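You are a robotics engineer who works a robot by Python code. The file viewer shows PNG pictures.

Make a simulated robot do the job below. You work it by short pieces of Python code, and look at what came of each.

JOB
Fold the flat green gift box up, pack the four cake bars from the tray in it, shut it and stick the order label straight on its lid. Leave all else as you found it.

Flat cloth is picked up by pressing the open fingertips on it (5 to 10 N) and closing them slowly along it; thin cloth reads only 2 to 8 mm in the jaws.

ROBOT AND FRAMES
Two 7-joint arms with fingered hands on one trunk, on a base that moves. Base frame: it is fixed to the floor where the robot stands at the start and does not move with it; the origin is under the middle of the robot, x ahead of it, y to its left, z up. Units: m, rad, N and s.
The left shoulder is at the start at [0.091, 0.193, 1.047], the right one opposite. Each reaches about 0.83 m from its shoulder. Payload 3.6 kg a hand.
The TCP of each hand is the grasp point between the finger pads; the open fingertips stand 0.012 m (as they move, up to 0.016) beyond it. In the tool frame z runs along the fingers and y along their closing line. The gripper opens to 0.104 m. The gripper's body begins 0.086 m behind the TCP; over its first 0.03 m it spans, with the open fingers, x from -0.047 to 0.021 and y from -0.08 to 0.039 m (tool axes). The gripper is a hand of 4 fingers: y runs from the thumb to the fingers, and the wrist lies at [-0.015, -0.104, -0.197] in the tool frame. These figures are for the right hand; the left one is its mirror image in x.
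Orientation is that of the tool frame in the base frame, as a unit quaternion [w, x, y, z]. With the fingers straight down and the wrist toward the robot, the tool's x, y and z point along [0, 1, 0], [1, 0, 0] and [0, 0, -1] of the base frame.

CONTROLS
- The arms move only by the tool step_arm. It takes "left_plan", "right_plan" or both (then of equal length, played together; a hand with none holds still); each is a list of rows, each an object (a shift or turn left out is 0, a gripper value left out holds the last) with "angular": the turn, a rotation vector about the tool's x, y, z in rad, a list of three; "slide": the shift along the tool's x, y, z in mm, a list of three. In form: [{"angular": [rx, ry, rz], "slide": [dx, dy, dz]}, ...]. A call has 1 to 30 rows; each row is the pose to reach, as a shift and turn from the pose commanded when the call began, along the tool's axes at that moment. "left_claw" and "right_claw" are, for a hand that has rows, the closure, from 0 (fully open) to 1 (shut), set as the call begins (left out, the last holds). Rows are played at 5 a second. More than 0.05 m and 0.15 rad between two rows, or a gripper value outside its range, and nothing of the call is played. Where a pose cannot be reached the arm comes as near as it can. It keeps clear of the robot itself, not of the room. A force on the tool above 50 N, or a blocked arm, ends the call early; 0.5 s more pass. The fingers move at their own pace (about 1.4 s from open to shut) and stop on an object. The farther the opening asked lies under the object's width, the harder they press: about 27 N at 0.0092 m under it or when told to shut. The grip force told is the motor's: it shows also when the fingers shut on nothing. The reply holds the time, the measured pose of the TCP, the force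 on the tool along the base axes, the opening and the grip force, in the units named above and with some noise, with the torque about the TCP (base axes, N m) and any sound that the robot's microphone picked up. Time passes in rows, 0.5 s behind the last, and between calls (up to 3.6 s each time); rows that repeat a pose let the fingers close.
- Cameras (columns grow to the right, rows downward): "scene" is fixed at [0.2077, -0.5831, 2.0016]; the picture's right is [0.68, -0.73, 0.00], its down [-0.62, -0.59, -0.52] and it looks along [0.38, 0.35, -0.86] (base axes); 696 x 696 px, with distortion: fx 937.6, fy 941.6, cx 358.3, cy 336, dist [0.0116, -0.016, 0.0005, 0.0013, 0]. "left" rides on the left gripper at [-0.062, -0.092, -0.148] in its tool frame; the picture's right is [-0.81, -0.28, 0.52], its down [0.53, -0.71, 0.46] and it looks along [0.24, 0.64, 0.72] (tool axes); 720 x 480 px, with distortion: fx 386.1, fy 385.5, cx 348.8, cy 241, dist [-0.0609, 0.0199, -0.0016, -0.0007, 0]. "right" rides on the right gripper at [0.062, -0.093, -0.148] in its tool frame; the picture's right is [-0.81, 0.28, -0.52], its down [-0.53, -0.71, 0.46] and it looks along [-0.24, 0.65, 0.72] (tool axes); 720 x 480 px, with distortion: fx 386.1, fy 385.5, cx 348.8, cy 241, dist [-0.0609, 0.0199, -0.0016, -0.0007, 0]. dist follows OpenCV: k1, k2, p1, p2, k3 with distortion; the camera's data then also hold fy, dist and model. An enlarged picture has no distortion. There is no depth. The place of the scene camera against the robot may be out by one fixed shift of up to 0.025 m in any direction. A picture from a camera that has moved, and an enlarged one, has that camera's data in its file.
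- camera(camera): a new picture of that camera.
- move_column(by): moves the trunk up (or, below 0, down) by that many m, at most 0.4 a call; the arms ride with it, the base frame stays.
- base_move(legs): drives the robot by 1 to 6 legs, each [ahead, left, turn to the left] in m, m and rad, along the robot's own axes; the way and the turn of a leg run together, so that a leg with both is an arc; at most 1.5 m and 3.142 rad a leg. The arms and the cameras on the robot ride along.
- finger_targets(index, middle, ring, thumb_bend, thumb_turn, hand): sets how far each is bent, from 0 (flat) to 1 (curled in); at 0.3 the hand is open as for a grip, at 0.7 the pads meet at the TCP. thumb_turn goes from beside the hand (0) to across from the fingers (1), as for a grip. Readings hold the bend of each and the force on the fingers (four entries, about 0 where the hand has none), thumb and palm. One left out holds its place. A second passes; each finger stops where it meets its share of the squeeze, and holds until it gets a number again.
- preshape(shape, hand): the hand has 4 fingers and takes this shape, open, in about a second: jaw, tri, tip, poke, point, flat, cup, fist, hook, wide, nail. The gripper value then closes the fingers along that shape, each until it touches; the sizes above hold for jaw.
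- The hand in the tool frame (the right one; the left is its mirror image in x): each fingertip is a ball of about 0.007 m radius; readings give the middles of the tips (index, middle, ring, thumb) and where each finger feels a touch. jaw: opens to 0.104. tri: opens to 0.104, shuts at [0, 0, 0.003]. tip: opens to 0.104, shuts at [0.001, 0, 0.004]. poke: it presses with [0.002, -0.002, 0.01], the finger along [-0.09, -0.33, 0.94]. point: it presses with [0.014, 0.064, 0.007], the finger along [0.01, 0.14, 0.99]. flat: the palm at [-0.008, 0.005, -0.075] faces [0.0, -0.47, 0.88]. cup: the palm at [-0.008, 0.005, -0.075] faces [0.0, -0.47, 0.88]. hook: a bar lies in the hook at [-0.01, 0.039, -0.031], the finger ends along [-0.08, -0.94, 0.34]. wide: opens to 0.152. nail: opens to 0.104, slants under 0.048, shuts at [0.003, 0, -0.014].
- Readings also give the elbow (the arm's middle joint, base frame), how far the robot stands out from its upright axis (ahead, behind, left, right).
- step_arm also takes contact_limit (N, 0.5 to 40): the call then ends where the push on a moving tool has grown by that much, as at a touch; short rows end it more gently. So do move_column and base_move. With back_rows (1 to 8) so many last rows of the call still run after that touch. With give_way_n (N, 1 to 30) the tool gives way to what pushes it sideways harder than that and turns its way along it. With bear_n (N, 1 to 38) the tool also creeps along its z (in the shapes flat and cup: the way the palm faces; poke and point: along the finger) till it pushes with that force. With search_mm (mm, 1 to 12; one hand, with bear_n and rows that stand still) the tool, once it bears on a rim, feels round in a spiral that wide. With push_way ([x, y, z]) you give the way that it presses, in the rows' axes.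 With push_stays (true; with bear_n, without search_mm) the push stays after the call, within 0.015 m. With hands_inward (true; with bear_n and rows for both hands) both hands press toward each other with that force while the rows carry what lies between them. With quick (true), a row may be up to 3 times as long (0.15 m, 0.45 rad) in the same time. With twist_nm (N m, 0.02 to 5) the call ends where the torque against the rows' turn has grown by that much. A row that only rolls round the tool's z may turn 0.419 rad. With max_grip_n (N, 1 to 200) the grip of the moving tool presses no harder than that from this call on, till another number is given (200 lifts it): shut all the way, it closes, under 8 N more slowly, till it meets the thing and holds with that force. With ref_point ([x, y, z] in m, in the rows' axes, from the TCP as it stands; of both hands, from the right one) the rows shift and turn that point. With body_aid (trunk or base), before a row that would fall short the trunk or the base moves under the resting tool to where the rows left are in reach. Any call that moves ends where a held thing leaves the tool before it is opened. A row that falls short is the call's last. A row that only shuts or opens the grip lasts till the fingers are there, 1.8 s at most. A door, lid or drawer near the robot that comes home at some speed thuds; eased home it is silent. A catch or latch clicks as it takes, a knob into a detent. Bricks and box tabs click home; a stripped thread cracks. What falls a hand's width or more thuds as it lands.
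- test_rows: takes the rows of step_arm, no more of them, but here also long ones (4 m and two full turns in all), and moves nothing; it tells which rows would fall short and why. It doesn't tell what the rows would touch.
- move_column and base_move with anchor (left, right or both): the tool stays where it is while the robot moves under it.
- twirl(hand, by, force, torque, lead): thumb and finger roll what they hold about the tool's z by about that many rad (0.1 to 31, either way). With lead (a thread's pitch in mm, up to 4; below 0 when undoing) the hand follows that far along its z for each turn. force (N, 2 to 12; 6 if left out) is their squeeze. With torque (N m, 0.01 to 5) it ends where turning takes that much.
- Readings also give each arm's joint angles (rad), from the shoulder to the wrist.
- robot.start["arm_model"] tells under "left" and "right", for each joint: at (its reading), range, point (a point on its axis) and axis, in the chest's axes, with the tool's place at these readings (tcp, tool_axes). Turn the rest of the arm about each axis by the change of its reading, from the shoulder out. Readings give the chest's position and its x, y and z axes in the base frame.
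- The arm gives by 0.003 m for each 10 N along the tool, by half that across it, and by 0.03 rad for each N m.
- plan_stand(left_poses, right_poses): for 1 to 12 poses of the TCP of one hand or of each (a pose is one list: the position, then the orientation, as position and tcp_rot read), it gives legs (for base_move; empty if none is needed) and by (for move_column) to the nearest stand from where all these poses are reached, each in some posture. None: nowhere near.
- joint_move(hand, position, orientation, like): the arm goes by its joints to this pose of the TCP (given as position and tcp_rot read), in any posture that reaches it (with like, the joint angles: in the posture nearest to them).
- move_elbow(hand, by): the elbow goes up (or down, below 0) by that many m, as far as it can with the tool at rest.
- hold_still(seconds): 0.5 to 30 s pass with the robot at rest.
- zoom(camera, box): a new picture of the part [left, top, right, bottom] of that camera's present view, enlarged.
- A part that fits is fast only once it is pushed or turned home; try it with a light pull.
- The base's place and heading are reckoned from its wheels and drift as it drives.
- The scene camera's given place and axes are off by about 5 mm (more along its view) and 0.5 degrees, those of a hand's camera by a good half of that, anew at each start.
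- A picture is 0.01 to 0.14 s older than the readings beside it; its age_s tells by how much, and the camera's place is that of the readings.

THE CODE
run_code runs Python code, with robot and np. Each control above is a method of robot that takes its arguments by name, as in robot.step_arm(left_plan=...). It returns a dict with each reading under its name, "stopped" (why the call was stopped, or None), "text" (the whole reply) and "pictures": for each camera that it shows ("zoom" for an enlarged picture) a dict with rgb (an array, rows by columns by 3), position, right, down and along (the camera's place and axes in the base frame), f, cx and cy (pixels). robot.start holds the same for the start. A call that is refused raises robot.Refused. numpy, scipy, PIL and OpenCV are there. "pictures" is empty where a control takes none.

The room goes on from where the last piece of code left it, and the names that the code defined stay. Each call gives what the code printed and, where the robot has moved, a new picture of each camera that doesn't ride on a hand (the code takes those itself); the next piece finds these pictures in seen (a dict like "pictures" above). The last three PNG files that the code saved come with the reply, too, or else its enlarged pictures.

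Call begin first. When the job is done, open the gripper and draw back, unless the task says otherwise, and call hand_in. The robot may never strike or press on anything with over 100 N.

Request:
begin()

```text
The code runs in /workdir/runs/start0.
time: 0.0
left_position: [0.5346, 0.0902, 1.0925]
left_tcp_rot: [-0.001, 0.707, 0.707, -0.001]
left_wrist_force: [-0.7, -0.7, 0.3]
left_ft_torque: [-0.02, -0.02, -0.01]
left_opening: 0.1036
left_gripper_force: 0.1
left_shape: jaw
left_bend: [0.3, 0.3, 0.3, 0.3, 0.97]
left_finger forces: [0.1, 0.1, 0.0, 0.0, 0.0, 0.1]
left_fingertips: [[-0.0065, 0.058, 0.0029], [0.011, 0.0595, 0.0042], [0.0283, 0.0599, 0.0006], [0.0, -0.0594, 0.0015]]
left_joint angles: [2.33, 0.494, -0.918, 1.768, 1.173, -2.011, 1.037]
left_elbow: [0.3688, 0.3217, 1.1073]
right_position: [0.4044, -0.3015, 1.1286]
right_tcp_rot: [0.001, 0.707, 0.707, 0.0]
right_wrist_force: [-0.6, -0.5, -0.7]
right_ft_torque: [0.05, 0.03, 0.0]
right_opening: 0.1037
right_gripper_force: 0.1
right_shape: jaw
right_bend: [0.3, 0.3, 0.3, 0.3, 0.97]
right_finger forces: [0.0, 0.0, 0.1, 0.1, 0.0, 0.0]
right_fingertips: [[0.0053, 0.0588, 0.0032], [-0.0113, 0.0587, 0.0045], [-0.028, 0.0593, 0.0002], [-0.0004, -0.0591, 0.0025]]
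right_joint angles: [0.857, 2.056, 0.476, 2.019, 1.983, -1.401, 0.623]
right_elbow: [0.08, -0.4615, 1.2064]
trunk travel left (down, up): [-0.275, 0.261]
robot x, y, heading: [0.0006, -0.0003, -0.002]
stands out: [0.611, 0.288, 0.395, 0.54]
chest position: [0.0748, -0.0006, 1.0578]
chest axes: [[0.8142, 0.0, -0.5806], [0.0, 1.0, 0.0], [0.5806, 0.0, 0.8142]]
at 0 s; pictures: scene
```

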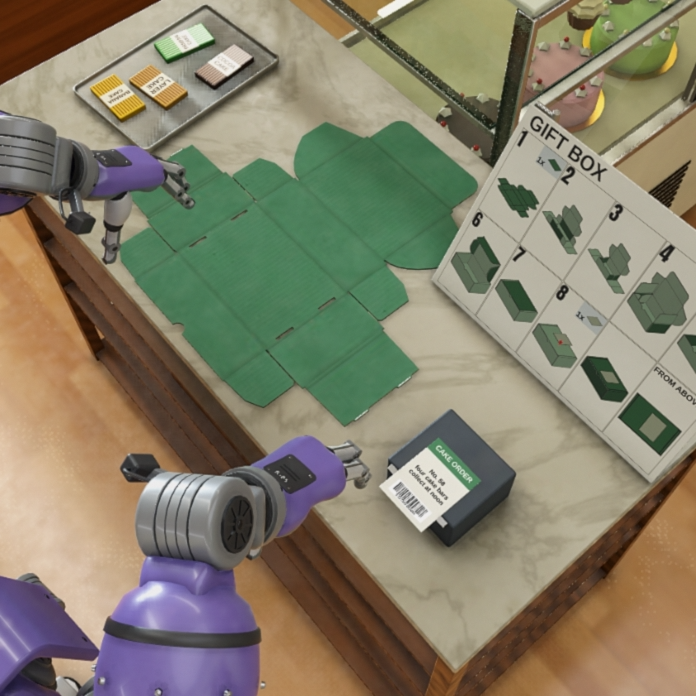

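```python
import pprint
from PIL import Image
def save(p,name):
    Image.fromarray(np.asarray(p['rgb']).astype('uint8')).save(name)
for k,v in robot.start.items():
    if k not in('pictures','text'): print(k, v)
r=robot.zoom(camera='scene',box=[420,90,696,490]); save(r['pictures']['zoom'],'card.png')
print(r['text'])
r=robot.zoom(camera='scene',box=[110,100,490,440]); save(r['pictures']['zoom'],'box.png')
print({k:v for k,v in r['pictures']['zoom'].items() if k!='rgb'})
```

```text
stopped None
time 0.0
left_position [0.5346, 0.0902, 1.0925]
left_tcp_rot [-0.001, 0.707, 0.707, -0.001]
left_wrist_force [-0.7, -0.7, 0.3]
left_ft_torque [-0.02, -0.02, -0.01]
left_opening 0.1036
left_gripper_force 0.1
left_shape jaw
left_bend [0.3, 0.3, 0.3, 0.3, 0.97]
left_finger forces [0.1, 0.1, 0.0, 0.0, 0.0, 0.1]
left_fingertips [[-0.0065, 0.058, 0.0029], [0.011, 0.0595, 0.0042], [0.0283, 0.0599, 0.0006], [0.0, -0.0594, 0.0015]]
left_joint angles [2.33, 0.494, -0.918, 1.768, 1.173, -2.011, 1.037]
left_elbow [0.3688, 0.3217, 1.1073]
right_position [0.4044, -0.3015, 1.1286]
right_tcp_rot [0.001, 0.707, 0.707, 0.0]
right_wrist_force [-0.6, -0.5, -0.7]
right_ft_torque [0.05, 0.03, 0.0]
right_opening 0.1037
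right_gripper_force 0.1
right_shape jaw
right_bend [0.3, 0.3, 0.3, 0.3, 0.97]
right_finger forces [0.0, 0.0, 0.1, 0.1, 0.0, 0.0]
right_fingertips [[0.0053, 0.0588, 0.0032], [-0.0113, 0.0587, 0.0045], [-0.028, 0.0593, 0.0002], [-0.0004, -0.0591, 0.0025]]
right_joint angles [0.857, 2.056, 0.476, 2.019, 1.983, -1.401, 0.623]
right_elbow [0.08, -0.4615, 1.2064]
trunk travel left (down, up) [-0.275, 0.261]
robot x, y, heading [0.0006, -0.0003, -0.002]
stands out [0.611, 0.288, 0.395, 0.54]
chest position [0.0748, -0.0006, 1.0578]
chest axes [[0.8142, 0.0, -0.5806], [0.0, 1.0, 0.0], [0.5806, 0.0, 0.8142]]
arm_model {'left': {'at': [2.33054, 0.4934, -0.91857, 1.76715, 1.17356, -2.0101, 1.03655], 'range': [[-1.15192, 2.96706], [-0.40143, 2.56563], [-2.56563, 2.56563], [0.03491, 2.51327], [-2.86234, 2.86234], [-2.00713, 2.00713], [-3.00197, 3.00197]], 'point': [[0.02, 0.1246, 0.0], [0.02, 0.1926, 0.0], [0.0798, 0.2369, 0.0568], [0.215, 0.32, 0.2096], [0.2078, 0.2578, 0.2833], [0.1556, 0.1052, 0.3944], [0.208, 0.1052, 0.3778]], 'axis': [[0.0, -1.0, 0.0], [-0.6887, 0.0, 0.725], [-0.6385, -0.4737, -0.6065], [0.7558, -0.5345, -0.3783], [0.2668, 0.7789, -0.5675], [-0.259, -0.5092, -0.8207], [-0.9536, 0.0, 0.301]], 'slides': [False, False, False, False, False, False, False], 'tcp': [0.3551, 0.0902, 0.2944], 'tool_axes': [[0.0, 1.0, 0.0], [0.8143, 0.0, 0.5805], [0.5805, 0.0, -0.8143]]}, 'right': {'at': [0.85765, 2.05635, 0.47665, 2.019, 1.98322, -1.40237, 0.62378], 'range': [[-1.15192, 2.96706], [-0.40143, 2.56563], [-2.56563, 2.56563], [0.03491, 2.51327], [-2.86234, 2.86234], [-2.00713, 2.00713], [-3.00197, 3.00197]], 'point': [[0.02, -0.1246, 0.0], [0.02, -0.1926, 0.0], [-0.013, -0.2754, 0.0286], [-0.0821, -0.4623, 0.1226], [-0.051, -0.4297, 0.2081], [0.0273, -0.3169, 0.3477], [0.0798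, -0.3169, 0.3311]], 'axis': [[0.0, -1.0, 0.0], [-0.6542, 0.0, -0.7563], [-0.3529, -0.8844, 0.3053], [-0.8945, 0.4146, 0.1671], [0.4002, 0.5763, 0.7126], [0.176, -0.8114, 0.5573], [0.9537, 0.0004, -0.3006]], 'slides': [False, False, False, False, False, False, False], 'tcp': [0.2269, -0.3018, 0.2478], 'tool_axes': [[-0.0005, 1.0, -0.0003], [0.8141, 0.0006, 0.5808], [0.5808, 0.0, -0.8141]]}}
1.75 times; it has an f, cx and cy of its own
{'position': array([ 0.2077, -0.5831,  2.0016]), 'right': array([ 0.6841, -0.7294,  0.    ]), 'down': array([-0.625 , -0.5863, -0.5154]), 'along': array([ 0.3759,  0.3526, -0.8569]), 'f': 1717.3, 'cx': 454.9, 'cy': 468.3, 'age_s': 0.122}
at 0 s; pictures: card.png, box.png
```

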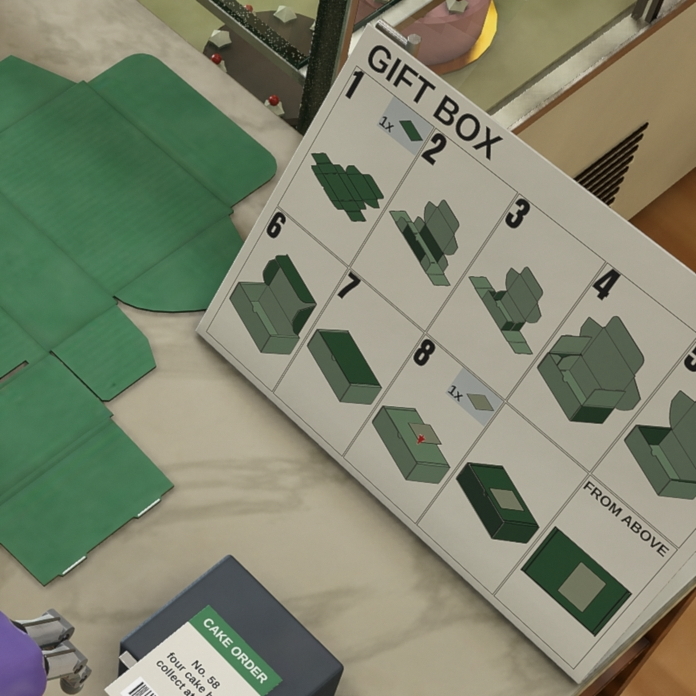

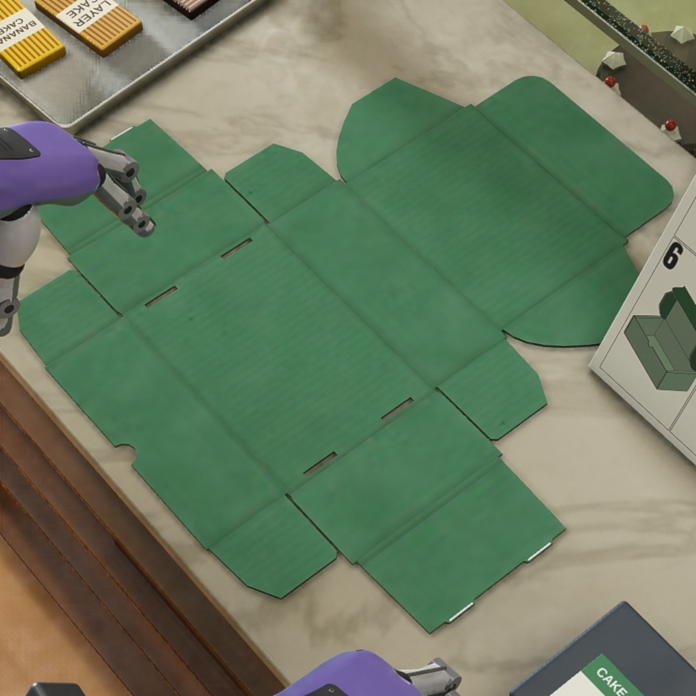

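```python
r=robot.zoom(camera='scene',box=[485,140,605,260]); save(r['pictures']['zoom'],'c1.png')
r=robot.zoom(camera='scene',box=[576,225,696,345]); save(r['pictures']['zoom'],'c2.png')
r=robot.zoom(camera='scene',box=[440,215,600,375]); save(r['pictures']['zoom'],'c3.png')
```

```text
at 0 s; pictures: c1.png, c2.png, c3.png
```

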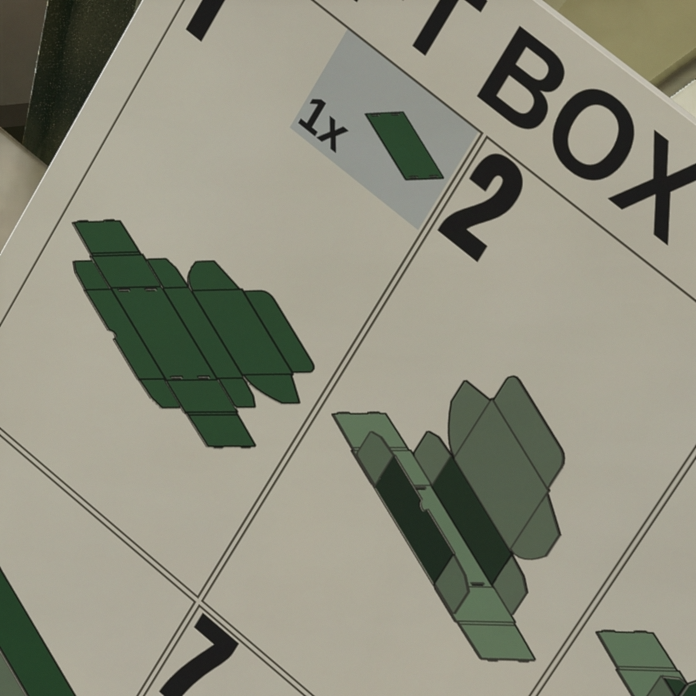

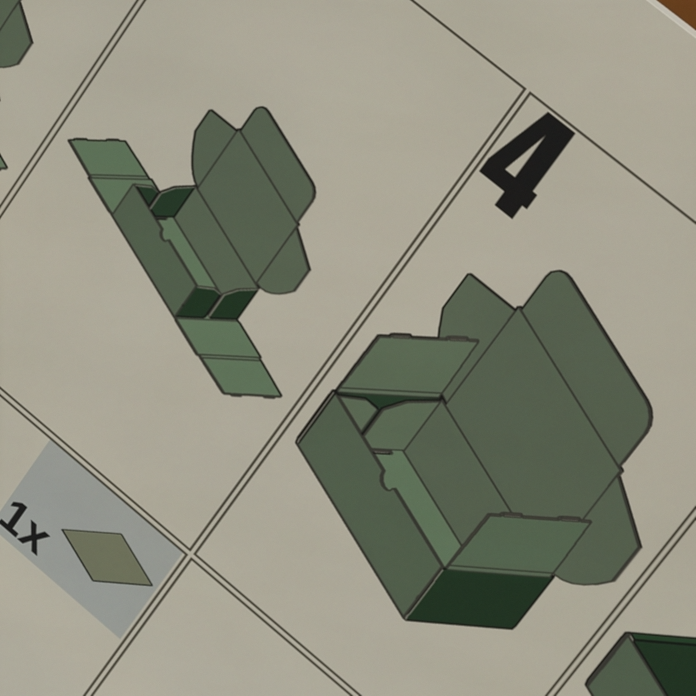

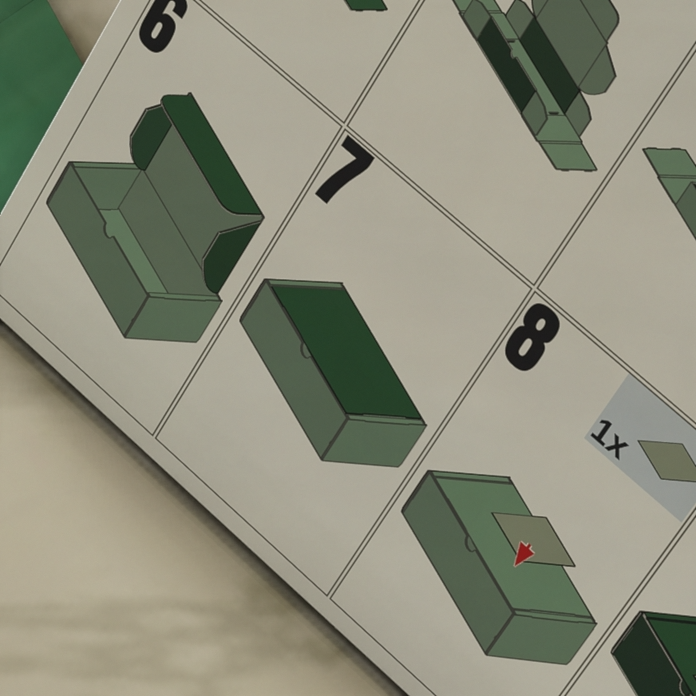

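```python
r=robot.zoom(camera='scene',box=[526,290,696,470]); save(r['pictures']['zoom'],'c1.png')
r=robot.zoom(camera='scene',box=[360,390,530,560]); save(r['pictures']['zoom'],'c2.png')
r=robot.zoom(camera='scene',box=[70,0,290,160]); save(r['pictures']['zoom'],'c3.png')
```

```text
at 0 s; pictures: c1.png, c2.png, c3.png
```

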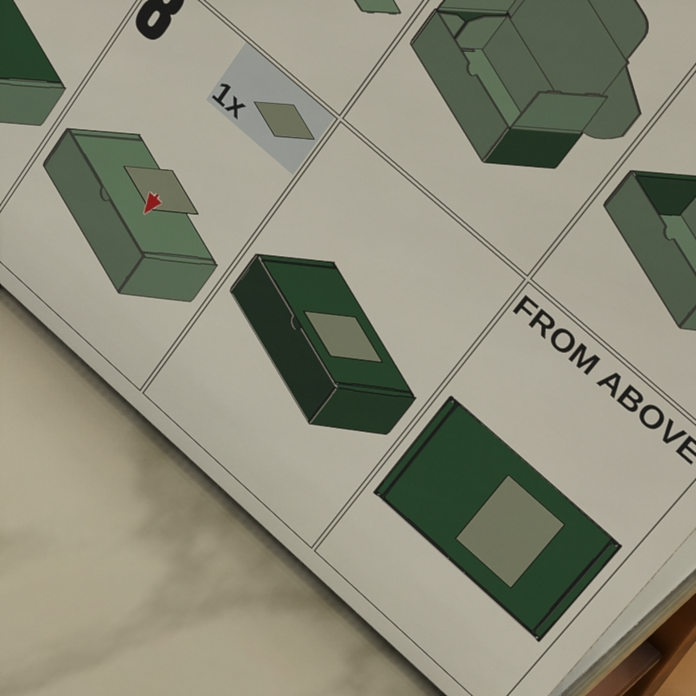

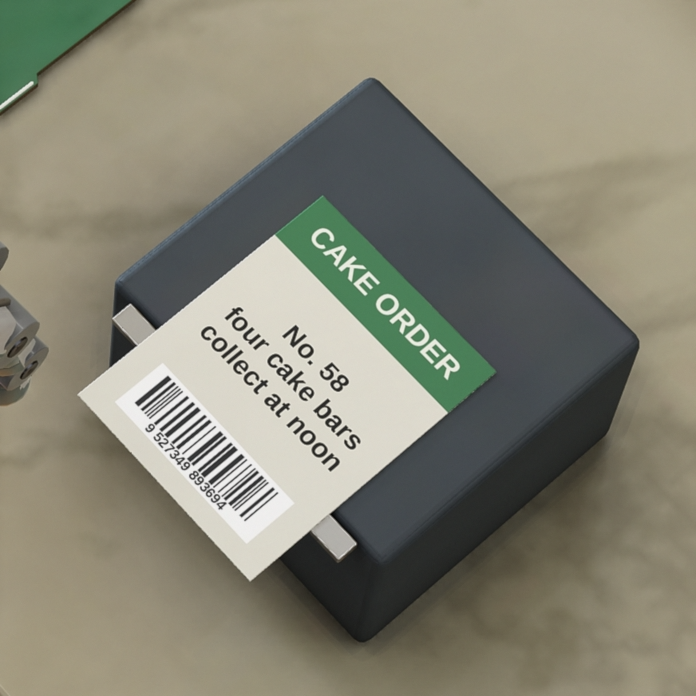

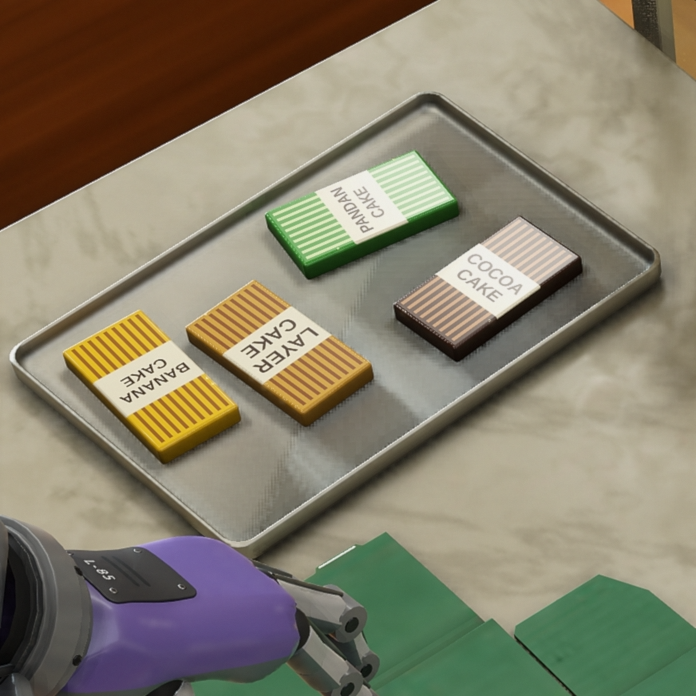

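```python
for c in('left','right'):
    r=robot.camera(camera=c); save(r['pictures'][c],c+'.png'); print({k:v for k,v in r['pictures'][c].items() if k!='rgb'})
print({k:v for k,v in robot.start['pictures']['scene'].items() if k!='rgb'})
```

```text
{'position': array([0.4427, 0.0283, 1.2396]), 'right': array([-0.2755, -0.8104, -0.5172]), 'down': array([-0.7141,  0.5327, -0.4542]), 'along': array([ 0.6436,  0.2441, -0.7254]), 'f': 386.1, 'cx': 348.8, 'cy': 241.0, 'fy': 385.5, 'dist': array([-0.0609,  0.0199, -0.0016, -0.0007,  0.    ]), 'model': 'radial', 'age_s': 0.11}
{'position': array([ 0.3104, -0.2405,  1.278 ]), 'right': array([ 0.2749, -0.8112,  0.516 ]), 'down': array([-0.7128, -0.5321, -0.4568]), 'along': array([ 0.6452, -0.2422, -0.7246]), 'f': 386.1, 'cx': 348.8, 'cy': 241.0, 'fy': 385.5, 'dist': array([-0.0609,  0.0199, -0.0016, -0.0007,  0.    ]), 'model': 'radial', 'age_s': 0.117}
{'position': array([ 0.2077, -0.5831,  2.0016]), 'right': array([ 0.6841, -0.7294,  0.    ]), 'down': array([-0.625 , -0.5863, -0.5154]), 'along': array([ 0.3759,  0.3526, -0.8569]), 'f': 937.6, 'cx': 358.3, 'cy': 336.0, 'fy': 941.6, 'dist': array([ 0.0116, -0.016 ,  0.0005,  0.0013,  0.    ]), 'model': 'radial', 'age_s': 0.122}
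at 0 s; pictures: left.png, right.png
```

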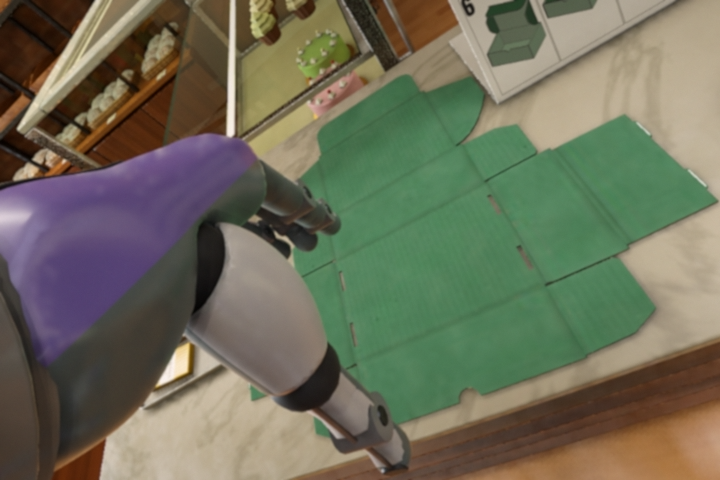

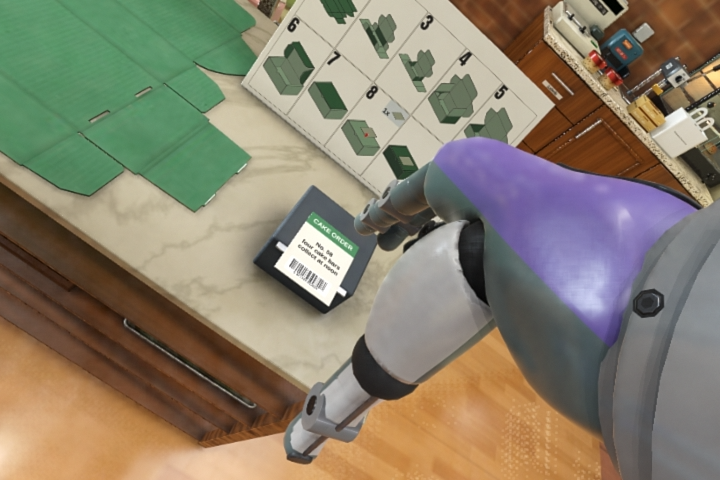

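```python
import cv2
from scipy.spatial.transform import Rotation as Rot
from PIL import ImageDraw
np.set_printoptions(precision=4,suppress=True,linewidth=160)
def Kd(p):
    K=np.array([[p['f'],0,p['cx']],[0,p.get('fy',p['f']),p['cy']],[0,0,1.]])
    return K,np.array(p.get('dist',np.zeros(5)),float)
def ray(p,uv):
    K,d=Kd(p)
    n=cv2.undistortPoints(np.array([[uv]],float),K,d)[0,0]
    v=n[0]*np.array(p['right'])+n[1]*np.array(p['down'])+np.array(p['along'])
    return np.array(p['position'],float),v/np.linalg.norm(v)
def onz(p,uv,z):
    o,v=ray(p,uv); return o+v*(z-o[2])/v[2]
def proj(p,X):
    X=np.atleast_2d(X)-np.array(p['position'])
    C=np.c_[X@p['right'],X@p['down'],X@p['along']]
    K,d=Kd(p)
    return cv2.projectPoints(C,np.zeros(3),np.zeros(3),K,d)[0][:,0]
def tri(obs):
    A=np.zeros((3,3));b=np.zeros(3);rs=[ray(p,uv) for p,uv in obs]
    for o,v in rs:
        M=np.eye(3)-np.outer(v,v);A+=M;b+=M@o
    X=np.linalg.solve(A,b)
    return X,[round(float(np.linalg.norm(np.cross(X-o,v))),4) for o,v in rs]
L0=robot.camera(camera='left')['pictures']['left'];R0=robot.camera(camera='right')['pictures']['right'];S0=robot.start['pictures']['scene']
for nm,l,r_,s in [('tipnear',(718,201),(193,211),(345,426)),('tipfar',(625,114),(251,157),(419,371)),('slot1',(524,257),(99,116),(285,332)),('slot2',(494,205),(143,91),(327,304))]:
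    print(nm,tri([(L0,l),(R0,r_)]),tri([(L0,l),(R0,r_),(S0,s)]))
def ortho(p,z,x0,x1,y0,y1,res=0.001):
    xs=np.arange(x1,x0,-res);ys=np.arange(y1,y0,-res)
    X,Y=np.meshgrid(xs,ys,indexing='ij')
    uv=proj(p,np.c_[X.ravel(),Y.ravel(),np.full(X.size,z)]).reshape(X.shape+(2,)).astype('float32')
    return cv2.remap(np.asarray(p['rgb']).astype('uint8'),uv[...,0],uv[...,1],cv2.INTER_CUBIC)
```

```text
tipnear (array([ 0.5909, -0.1777,  0.8466]), [0.0019, 0.0019]) (array([ 0.599 , -0.1827,  0.8341]), [0.0051, 0.0063, 0.0061])
tipfar (array([ 0.7264, -0.1939,  0.8457]), [0.0016, 0.0016]) (array([ 0.7369, -0.1994,  0.8329]), [0.0031, 0.0069, 0.0052])
slot1 (array([ 0.6414, -0.0153,  0.8422]), [0.0017, 0.0017]) (array([ 0.6491, -0.0155,  0.8323]), [0.0041, 0.0045, 0.005])
slot2 (array([ 0.7185, -0.0237,  0.8431]), [0.0021, 0.0021]) (array([ 0.7282, -0.0245,  0.8315]), [0.0034, 0.0059, 0.0052])
at 0 s; pictures: none, as the robot has not moved
```

```python
ST={'r':robot.start}
LOG=[]
def upd(r):
    if 'left_position' in r: ST['r']=r
    return r
def q2R(q): return Rot.from_quat([q[1],q[2],q[3],q[0]]).as_matrix()
def R2q(R):
    q=Rot.from_matrix(R).as_quat(); return [float(q[3]),float(q[0]),float(q[1]),float(q[2])]
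def pose(h):
    r=ST['r']; return np.array(r[h+'_position'],float),q2R(r[h+'_tcp_rot'])
def tips(h):
    p,R=pose(h); return p+np.array(ST['r'][h+'_fingertips'])@R.T
RD=np.array([[0,1,0],[1,0,0],[0,0,-1.]]).T
def rx(a): return Rot.from_euler('x',a,degrees=True).as_matrix()
def ry(a): return Rot.from_euler('y',a,degrees=True).as_matrix()
def rz(a): return Rot.from_euler('z',a,degrees=True).as_matrix()
def brief(r,hs=('left','right')):
    for h in hs:
        print(h[0].upper(),'p',np.array(r[h+'_position']),'F',r[h+'_wrist_force'],'T',r[h+'_ft_torque'],'open',r[h+'_opening'],'ff',r[h+'_finger forces'])
    ex={k:v for k,v in r.items() if k not in robot.start and k not in('text','pictures')}
    print('t',r['time'],'stopped',r['stopped'],ex if ex else '')
def interp(p0,R0,ways,ds=0.03,da=0.12):
    out=[]
    for p1,R1 in ways:
        p1=np.array(p1,float)
        rv=Rot.from_matrix(R0.T@R1).as_rotvec()
        n=int(max(1,np.ceil(np.linalg.norm(p1-p0)/ds-1e-6),np.ceil(np.linalg.norm(rv)/da-1e-6)))
        for i in range(1,n+1):
            out.append((p0+(p1-p0)*i/n,R0@Rot.from_rotvec(rv*i/n).as_matrix()))
        p0,R0=p1,R1
    return out
def rows(p0,R0,ps):
    return [{'angular':[float(x) for x in Rot.from_matrix(R0.T@R).as_rotvec()],'slide':[float(x) for x in R0.T@(p-p0)*1000]} for p,R in ps]
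CMD={'left':None,'right':None}
def cmdpose(h):
    return CMD[h] if CMD[h] is not None else pose(h)
def play(L=None,R=None,quiet=False,**kw):
    plans={h:list(ps) for h,ps in(('left',L),('right',R)) if ps is not None}
    n=max(len(v) for v in plans.values())
    for h in plans: plans[h]+= [plans[h][-1]]*(n-len(plans[h]))
    for i in range(0,n,30):
        a=dict(kw)
        for h in plans: a[h+'_plan']=rows(*cmdpose(h),plans[h][i:i+30])
        r=upd(robot.step_arm(**a)); LOG.append(r['text'])
        for h in plans:
            tp,tR=plans[h][i:i+30][-1]
            mp,mR=pose(h)
            F=np.linalg.norm(r[h+'_wrist_force'])
            ok=(not r['stopped']) and np.linalg.norm(mp-tp)<0.01 and 'bear_n' not in kw and 'give_way_n' not in kw
            CMD[h]=(tp,tR) if (ok and F>2.5) else None
            if np.linalg.norm(mp-tp)>0.004 and not quiet: print('  off',h,mp-tp,'ang',np.round(np.degrees(Rot.from_matrix(tR.T@mR).magnitude()),1))
        if r['stopped']: break
    if not quiet: brief(r,plans.keys())
    return r
def go(h,*ways,ds=0.03,da=0.12,**kw):
    p0,R0=cmdpose(h)
    ws=[];Rl=R0
    for w in ways:
        if isinstance(w,tuple) and len(w)==2: ws.append((np.array(w[0],float),w[1]));Rl=w[1]
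        else: ws.append((np.array(w,float),Rl))
    ps=interp(p0,R0,ws,ds,da)
    return play(**{h[0].upper():ps},**kw)
def test(h,*ways):
    p0,R0=cmdpose(h)
    r=robot.test_rows(**{h+'_plan':rows(p0,R0,[(np.array(p,float),R) for p,R in ways])})
    print(r['text'])
def cam(c,name=None):
    p=robot.camera(camera=c)['pictures'][c]
    if name: save(p,name)
    return p
def zoom(box,name=None,c='scene'):
    p=robot.zoom(camera=c,box=[int(b) for b in box])['pictures']['zoom']
    if name: save(p,name)
    return p
r=go('left',([0.45,0.25,1.15],RD))
print(r['text'])
S1=cam('scene')
Z1=zoom([110,100,490,440],'z.png')
Image.fromarray(ortho(Z1,0.832,0.45,1.15,-0.3,0.5)).save('o.png')
```

```text
L p [0.45   0.2498 1.15  ] F [-0.6, 0.7, -0.2] T [-0.02, -0.01, 0.03] open 0.1036 ff [0.1, 0.0, 0.0, 0.0, 0.0, 0.0]
t 1.9 stopped None {"left joints allow a turn about the tool's z of": [1.92, -0.349]}
time: 1.9
left_position: [0.45, 0.2498, 1.15]
left_tcp_rot: [0.0, 0.708, 0.706, -0.001]
left_wrist_force: [-0.6, 0.7, -0.2]
left_ft_torque: [-0.02, -0.01, 0.03]
left_opening: 0.1036
left_gripper_force: 0.0
left_shape: jaw
left_bend: [0.3, 0.3, 0.3, 0.3, 0.97]
left_finger forces: [0.1, 0.0, 0.0, 0.0, 0.0, 0.0]
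left_fingertips: [[-0.0065, 0.058, 0.0029], [0.011, 0.0595, 0.0042], [0.0283, 0.0599, 0.0006], [0.0, -0.0594, 0.0015]]
left_joint angles: [2.648, 1.016, -1.04, 1.881, 1.588, -1.95, 0.841]
left_elbow: [0.2503, 0.4452, 1.1434]
right_position: [0.4043, -0.3015, 1.1287]
right_tcp_rot: [0.001, 0.707, 0.707, 0.0]
right_wrist_force: [0.5, 0.3, 1.1]
right_ft_torque: [0.03, -0.01, 0.0]
right_opening: 0.1037
right_gripper_force: 0.1
right_shape: jaw
right_bend: [0.3, 0.3, 0.3, 0.3, 0.97]
right_finger forces: [0.0, 0.0, 0.0, 0.0, 0.0, 0.0]
right_fingertips: [[0.0053, 0.0588, 0.0032], [-0.0113, 0.0587, 0.0045], [-0.028, 0.0593, 0.0002], [-0.0004, -0.0591, 0.0025]]
right_joint angles: [0.859, 2.058, 0.478, 2.018, 1.984, -1.403, 0.623]
right_elbow: [0.08, -0.4615, 1.2064]
left joints allow a turn about the tool's z of: [1.92, -0.349]
trunk travel left (down, up): [-0.275, 0.261]
robot x, y, heading: [0.0006, -0.0003, -0.002]
stands out: [0.526, 0.288, 0.52, 0.54]
chest position: [0.0749, -0.0006, 1.0573]
chest axes: [[0.814, 0.0, -0.5809], [0.0001, 1.0, 0.0], [0.5809, 0.0, 0.814]]
at 2 s; pictures: scene, z.png, o.png
```

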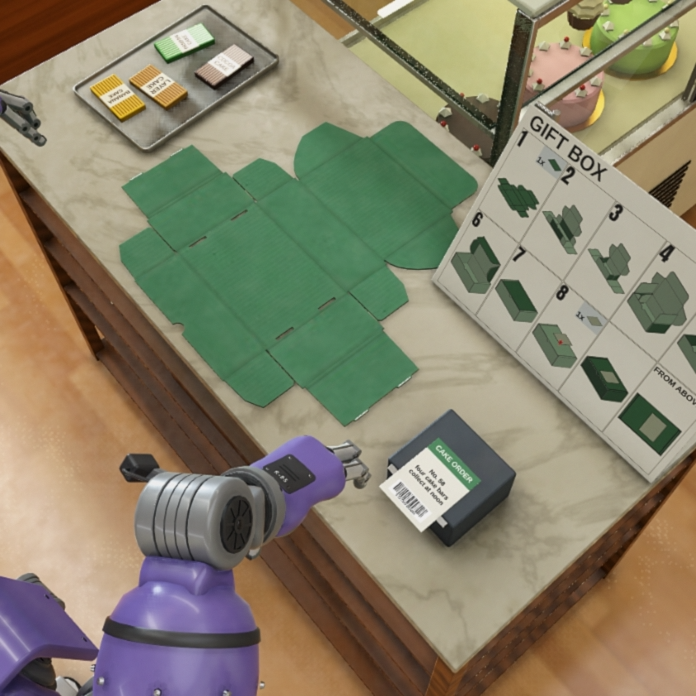

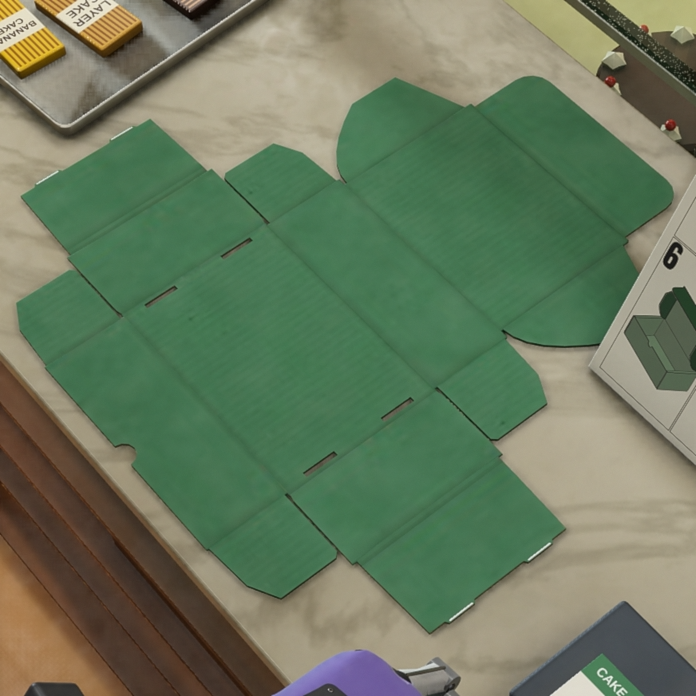

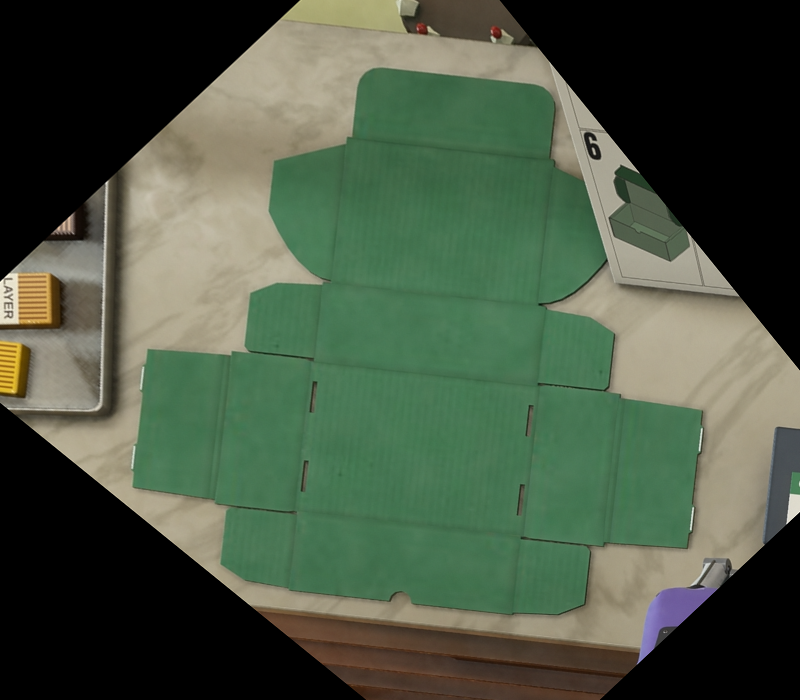

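```python
AM=robot.start['arm_model']
def fk(h,q,full=False):
    m=AM[h];T=np.eye(4);pts=[];axs=[]
    for i in range(7):
        a=np.array(m['axis'][i]);a=a/np.linalg.norm(a);p=np.array(m['point'][i])
        pts.append(T[:3,:3]@p+T[:3,3]);axs.append(T[:3,:3]@a)
        th=q[i]-m['at'][i];K=np.array([[0,-a[2],a[1]],[a[2],0,-a[0]],[-a[1],a[0],0]])
        R=np.eye(3)+np.sin(th)*K+(1-np.cos(th))*K@K
        Ti=np.eye(4);Ti[:3,:3]=R;Ti[:3,3]=p-R@p;T=T@Ti
    P=T[:3,:3]@np.array(m['tcp'])+T[:3,3];R=T[:3,:3]@np.array(m['tool_axes']).T
    return (P,R,np.array(pts),np.array(axs)) if full else (P,R)
def chest():
    r=ST['r'];return np.array(r['chest position']),np.array(r['chest axes']).T
for h in('left','right'):
    cp,cR=chest();P,R,pts,axs=fk(h,ST['r'][h+'_joint angles'],True)
    print(cp+cR@P,pose(h)[0],np.round(cR@R,3));print(cp+pts@cR.T)
r=upd(robot.move_column(by=0.12));print(r['text'])
```

```text
[0.4506 0.2487 1.1502] [0.45   0.2498 1.15  ] [[ 0.002  1.     0.002]
 [ 1.    -0.002 -0.001]
 [-0.001  0.002 -1.   ]]
[[0.0912 0.124  1.0457]
 [0.0912 0.192  1.0457]
 [0.1355 0.2716 1.0675]
 [0.2513 0.444  1.1409]
 [0.2931 0.3998 1.2161]
 [0.3458 0.2642 1.3472]
 [0.379  0.2641 1.3033]]
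[ 0.4033 -0.3023  1.1283] [ 0.4043 -0.3015  1.1287] [[-0.001  1.     0.002]
 [ 1.     0.001 -0.001]
 [-0.001  0.002 -1.   ]]
[[ 0.0912 -0.1252  1.0457]
 [ 0.0912 -0.1932  1.0457]
 [ 0.0808 -0.2759  1.0883]
 [ 0.0789 -0.4626  1.2052]
 [ 0.1537 -0.43    1.2569]
 [ 0.2984 -0.3172  1.3254]
 [ 0.3316 -0.3172  1.2815]]
time: 3.9
left_position: [0.4505, 0.2504, 1.2682]
left_tcp_rot: [-0.001, 0.707, 0.707, -0.001]
left_wrist_force: [0.0, 0.7, -0.7]
left_ft_torque: [-0.06, 0.0, -0.02]
left_opening: 0.1036
left_gripper_force: 0.1
left_shape: jaw
left_bend: [0.3, 0.3, 0.3, 0.3, 0.97]
left_finger forces: [0.0, 0.0, 0.1, 0.0, 0.0, 0.1]
left_fingertips: [[-0.0065, 0.058, 0.0029], [0.011, 0.0595, 0.0042], [0.0283, 0.0599, 0.0006], [0.0, -0.0594, 0.0015]]
left_joint angles: [2.416, 0.942, -0.913, 1.813, 1.491, -2.011, 0.794]
left_elbow: [0.2525, 0.4304, 1.2455]
right_position: [0.4039, -0.3023, 1.2477]
right_tcp_rot: [0.002, 0.707, 0.708, 0.001]
right_wrist_force: [0.2, -0.3, 0.4]
right_ft_torque: [0.02, -0.03, 0.01]
right_opening: 0.1037
right_gripper_force: 0.0
right_shape: jaw
right_bend: [0.3, 0.3, 0.3, 0.3, 0.97]
right_finger forces: [0.0, 0.0, 0.0, 0.0, 0.1, 0.1]
right_fingertips: [[0.0053, 0.0588, 0.0032], [-0.0113, 0.0587, 0.0045], [-0.028, 0.0593, 0.0002], [-0.0004, -0.0591, 0.0025]]
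right_joint angles: [0.674, 2.11, 0.48, 1.96, 1.995, -1.344, 0.592]
right_elbow: [0.0691, -0.4543, 1.3349]
trunk travel left (down, up): [-0.395, 0.141]
robot x, y, heading: [0.0006, -0.0003, -0.002]
stands out: [0.527, 0.26, 0.509, 0.532]
chest position: [0.0539, 0.0002, 1.1723]
chest axes: [[0.8775, 0.0, -0.4795], [0.0, 1.0, 0.0001], [0.4795, 0.0, 0.8775]]
at 4 s; pictures: scene
```

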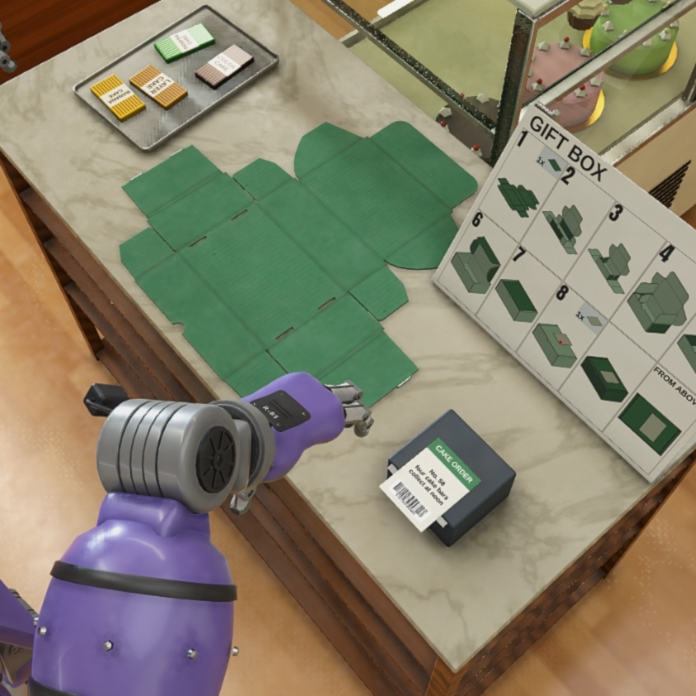

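```python
def ik(h,P,R,q0=None,ch=None,iters=80):
    cp,cR=ch if ch is not None else chest()
    Pt=cR.T@(np.array(P)-cp);Rt=cR.T@R
    rg=np.array(AM[h]['range']);lo=rg[:,0]+0.02;hi=rg[:,1]-0.02;mid=rg.mean(1);sp=(hi-lo)/2
    q=np.clip(np.array(ST['r'][h+'_joint angles'] if q0 is None else q0,float),lo,hi)
    for it in range(iters):
        p,Rr,pts,axs=fk(h,q,True)
        e=np.r_[Pt-p,0.3*Rot.from_matrix(Rt@Rr.T).as_rotvec()]
        J=np.vstack([np.cross(axs,p-pts).T,0.3*axs.T])
        free=np.ones(7,bool)
        for _ in range(3):
            Jf=J*free;Ji=Jf.T@np.linalg.inv(Jf@Jf.T+1e-4*np.eye(6))
            g=-((q-mid)/sp)**5*0.3*(it<iters-15)*free
            dq=Ji@e+(np.eye(7)-Ji@Jf)@g
            bad=((q<=lo+1e-6)&(dq<0))|((q>=hi-1e-6)&(dq>0))
            if not (bad&free).any():break
            free&=~bad
        dq=dq*free;m=np.abs(dq).max()
        if m>0.3:dq*=0.3/m
        q=np.clip(q+dq,lo,hi)
        if m<1e-3 and np.linalg.norm(e)<1e-3:break
    p,Rr=fk(h,q);err=np.linalg.norm(np.r_[Pt-p,0.3*Rot.from_matrix(Rt@Rr.T).as_rotvec()])
    return q,err,float(np.min(np.minimum(q-rg[:,0],rg[:,1]-q)))
Rt=rz(75)@RD
print(ik('right',[0.38,-0.36,1.15],Rt))
test('right',([0.38,-0.36,1.15],Rt))
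r=go('right',([0.38,-0.36,1.15],Rt))
cam('right','right.png');
```

```text
(array([ 0.292 ,  1.7301,  0.6605,  1.688 ,  2.3556, -1.6356, -0.9345]), np.float64(4.233422514656851e-07), 0.3715083768351819)
every row is in reach
right fingertips at the last pose, as now bent (base frame): [[0.388, -0.302, 1.148], [0.405, -0.305, 1.147], [0.421, -0.31, 1.151], [0.364, -0.416, 1.149]]
R p [ 0.3794 -0.3599  1.1506] F [0.6, -0.6, -0.3] T [0.02, 0.0, -0.01] open 0.1037 ff [0.0, 0.0, 0.0, 0.0, 0.0, 0.0]
t 6.6 stopped None {"right joints allow a turn about the tool's z of": [4.014, -1.92]}
at 7 s; pictures: scene, right.png
```

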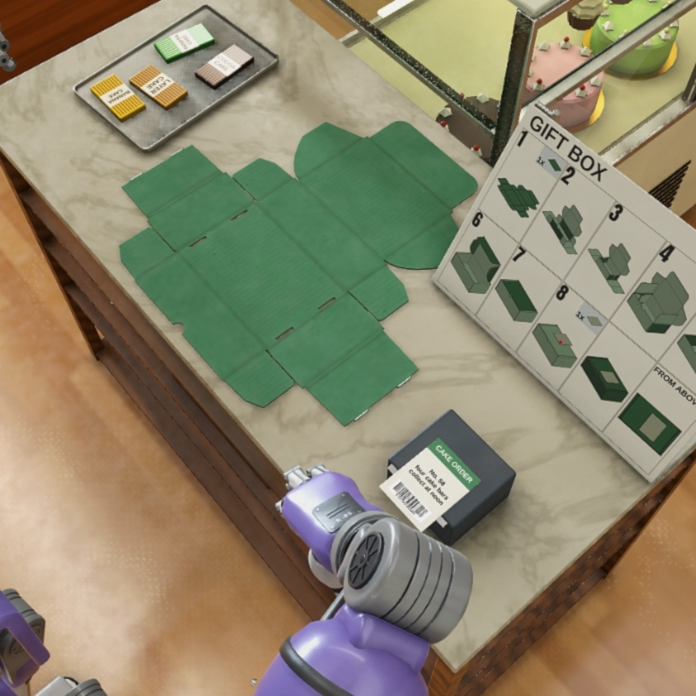

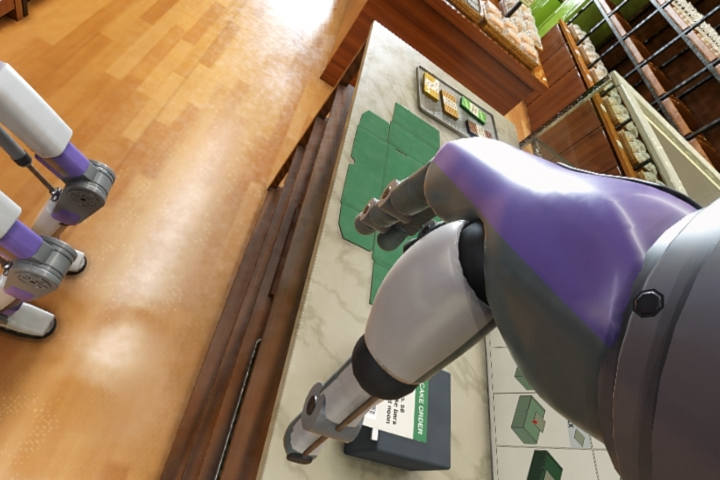

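```python
Rk=cam('right')
for uv,y in(((76,255),-0.11),((114,180),0.11)):
    o,v=ray(Rk,uv);print('knee',o+v*(y-o[1])/v[1])
print('toe',onz(Rk,(57,328),0.02),onz(Rk,(87,262),0.02))
print('edge',[onz(Rk,uv,0.843) for uv in((373,22),(318,235),(261,478))])
print('foot of counter',[onz(Rk,uv,0.0) for uv in((268,188),(161,478))])
print('edge scene',[onz(S1,uv,0.832) for uv in((40,197),(262,450),(456,669))])
print(ST['r']['stands out'])
Z=zoom([110,200,230,320],'z1.png');Z=zoom([220,300,340,420],'z2.png');Z=zoom([310,250,430,370],'z3.png')
```

```text
knee [ 0.1609 -0.11    0.5664]
knee [0.1467 0.11   0.5028]
toe [ 0.1018 -0.095   0.02  ] [0.0963 0.1178 0.02  ]
edge [array([0.5811, 0.6855, 0.843 ]), array([ 0.4941, -0.0881,  0.843 ]), array([ 0.4618, -0.4215,  0.843 ])]
foot of counter [array([0.5954, 0.6899, 0.    ]), array([ 0.4824, -0.4245,  0.    ])]
edge scene [array([0.561 , 0.4458, 0.832 ]), array([ 0.5003, -0.1294,  0.832 ]), array([ 0.4626, -0.5043,  0.832 ])]
[0.527, 0.26, 0.509, 0.583]
at 7 s; pictures: z1.png, z2.png, z3.png
```

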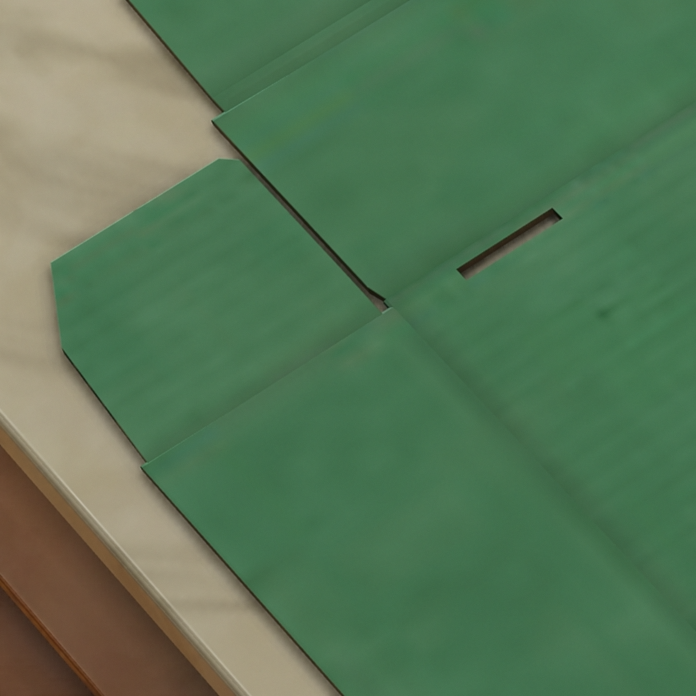

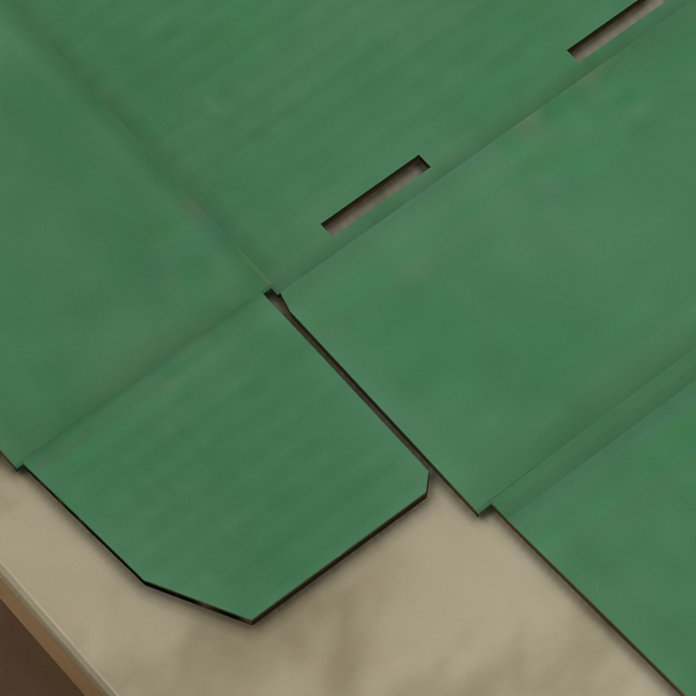

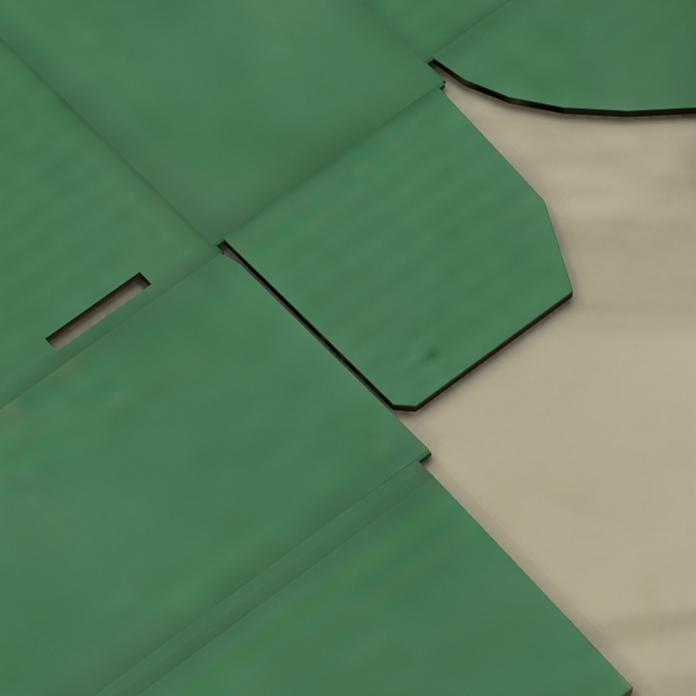

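```python
r=go('right',([0.36,-0.33,1.2],rz(30)@RD))
r=go('left',([0.40,0.30,1.2],rz(-30)@RD))
r=upd(robot.base_move(legs=[[0.0,0.13,0.0],[0,0,-0.106],[0.20,0,0]]));print(r['text'])
```

```text
R p [ 0.3586 -0.3276  1.2008] F [-0.8, -0.8, -0.2] T [-0.05, 0.0, -0.01] open 0.1037 ff [0.0, 0.0, 0.0, 0.1, 0.0, 0.1]
t 8.5 stopped None {"right joints allow a turn about the tool's z of": [2.793, -2.094]}
L p [0.4012 0.2998 1.202 ] F [0.1, -0.4, 0.2] T [0.01, 0.0, 0.02] open 0.1036 ff [0.0, 0.1, 0.0, 0.1, 0.1, 0.1]
t 9.9 stopped None {"left joints allow a turn about the tool's z of": [1.396, -1.222]}
time: 13.8
left_position: [0.6334, 0.3631, 1.202]
left_tcp_rot: [0.001, 0.892, 0.453, 0.001]
left_wrist_force: [-0.1, -0.2, -0.2]
left_ft_torque: [0.03, 0.01, -0.02]
left_opening: 0.1036
left_gripper_force: 0.0
left_shape: jaw
left_bend: [0.3, 0.3, 0.3, 0.3, 0.97]
left_finger forces: [0.0, 0.1, 0.0, 0.0, 0.1, 0.1]
left_fingertips: [[-0.0065, 0.058, 0.0029], [0.011, 0.0595, 0.0042], [0.0283, 0.0599, 0.0006], [0.0, -0.0594, 0.0015]]
left_joint angles: [2.203, 1.356, -0.871, 1.969, 1.845, -1.674, 0.199]
left_elbow: [0.4081, 0.5855, 1.196]
right_position: [0.5231, -0.2549, 1.1988]
right_tcp_rot: [0.0, 0.545, 0.839, -0.001]
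right_wrist_force: [-0.1, 0.1, 0.5]
right_ft_torque: [0.06, 0.04, 0.01]
right_opening: 0.104
right_gripper_force: 0.0
right_shape: jaw
right_bend: [0.3, 0.3, 0.3, 0.3, 0.97]
right_finger forces: [0.0, 0.1, 0.0, 0.0, 0.0, 0.0]
right_fingertips: [[0.0053, 0.0588, 0.0032], [-0.0113, 0.0587, 0.0045], [-0.028, 0.0593, 0.0002], [-0.0004, -0.0591, 0.0025]]
right_joint angles: [0.738, 1.648, 0.559, 2.019, 2.004, -1.59, 0.087]
right_elbow: [0.2323, -0.4013, 1.2088]
trunk travel left (down, up): [-0.398, 0.138]
robot x, y, heading: [0.2008, 0.1082, -0.103]
stands out: [0.481, 0.26, 0.562, 0.568]
chest position: [0.2538, 0.1039, 1.1743]
chest axes: [[0.8745, -0.0941, -0.4758], [0.107, 0.9943, 0.0], [0.473, -0.0509, 0.8796]]
at 14 s; pictures: scene
```

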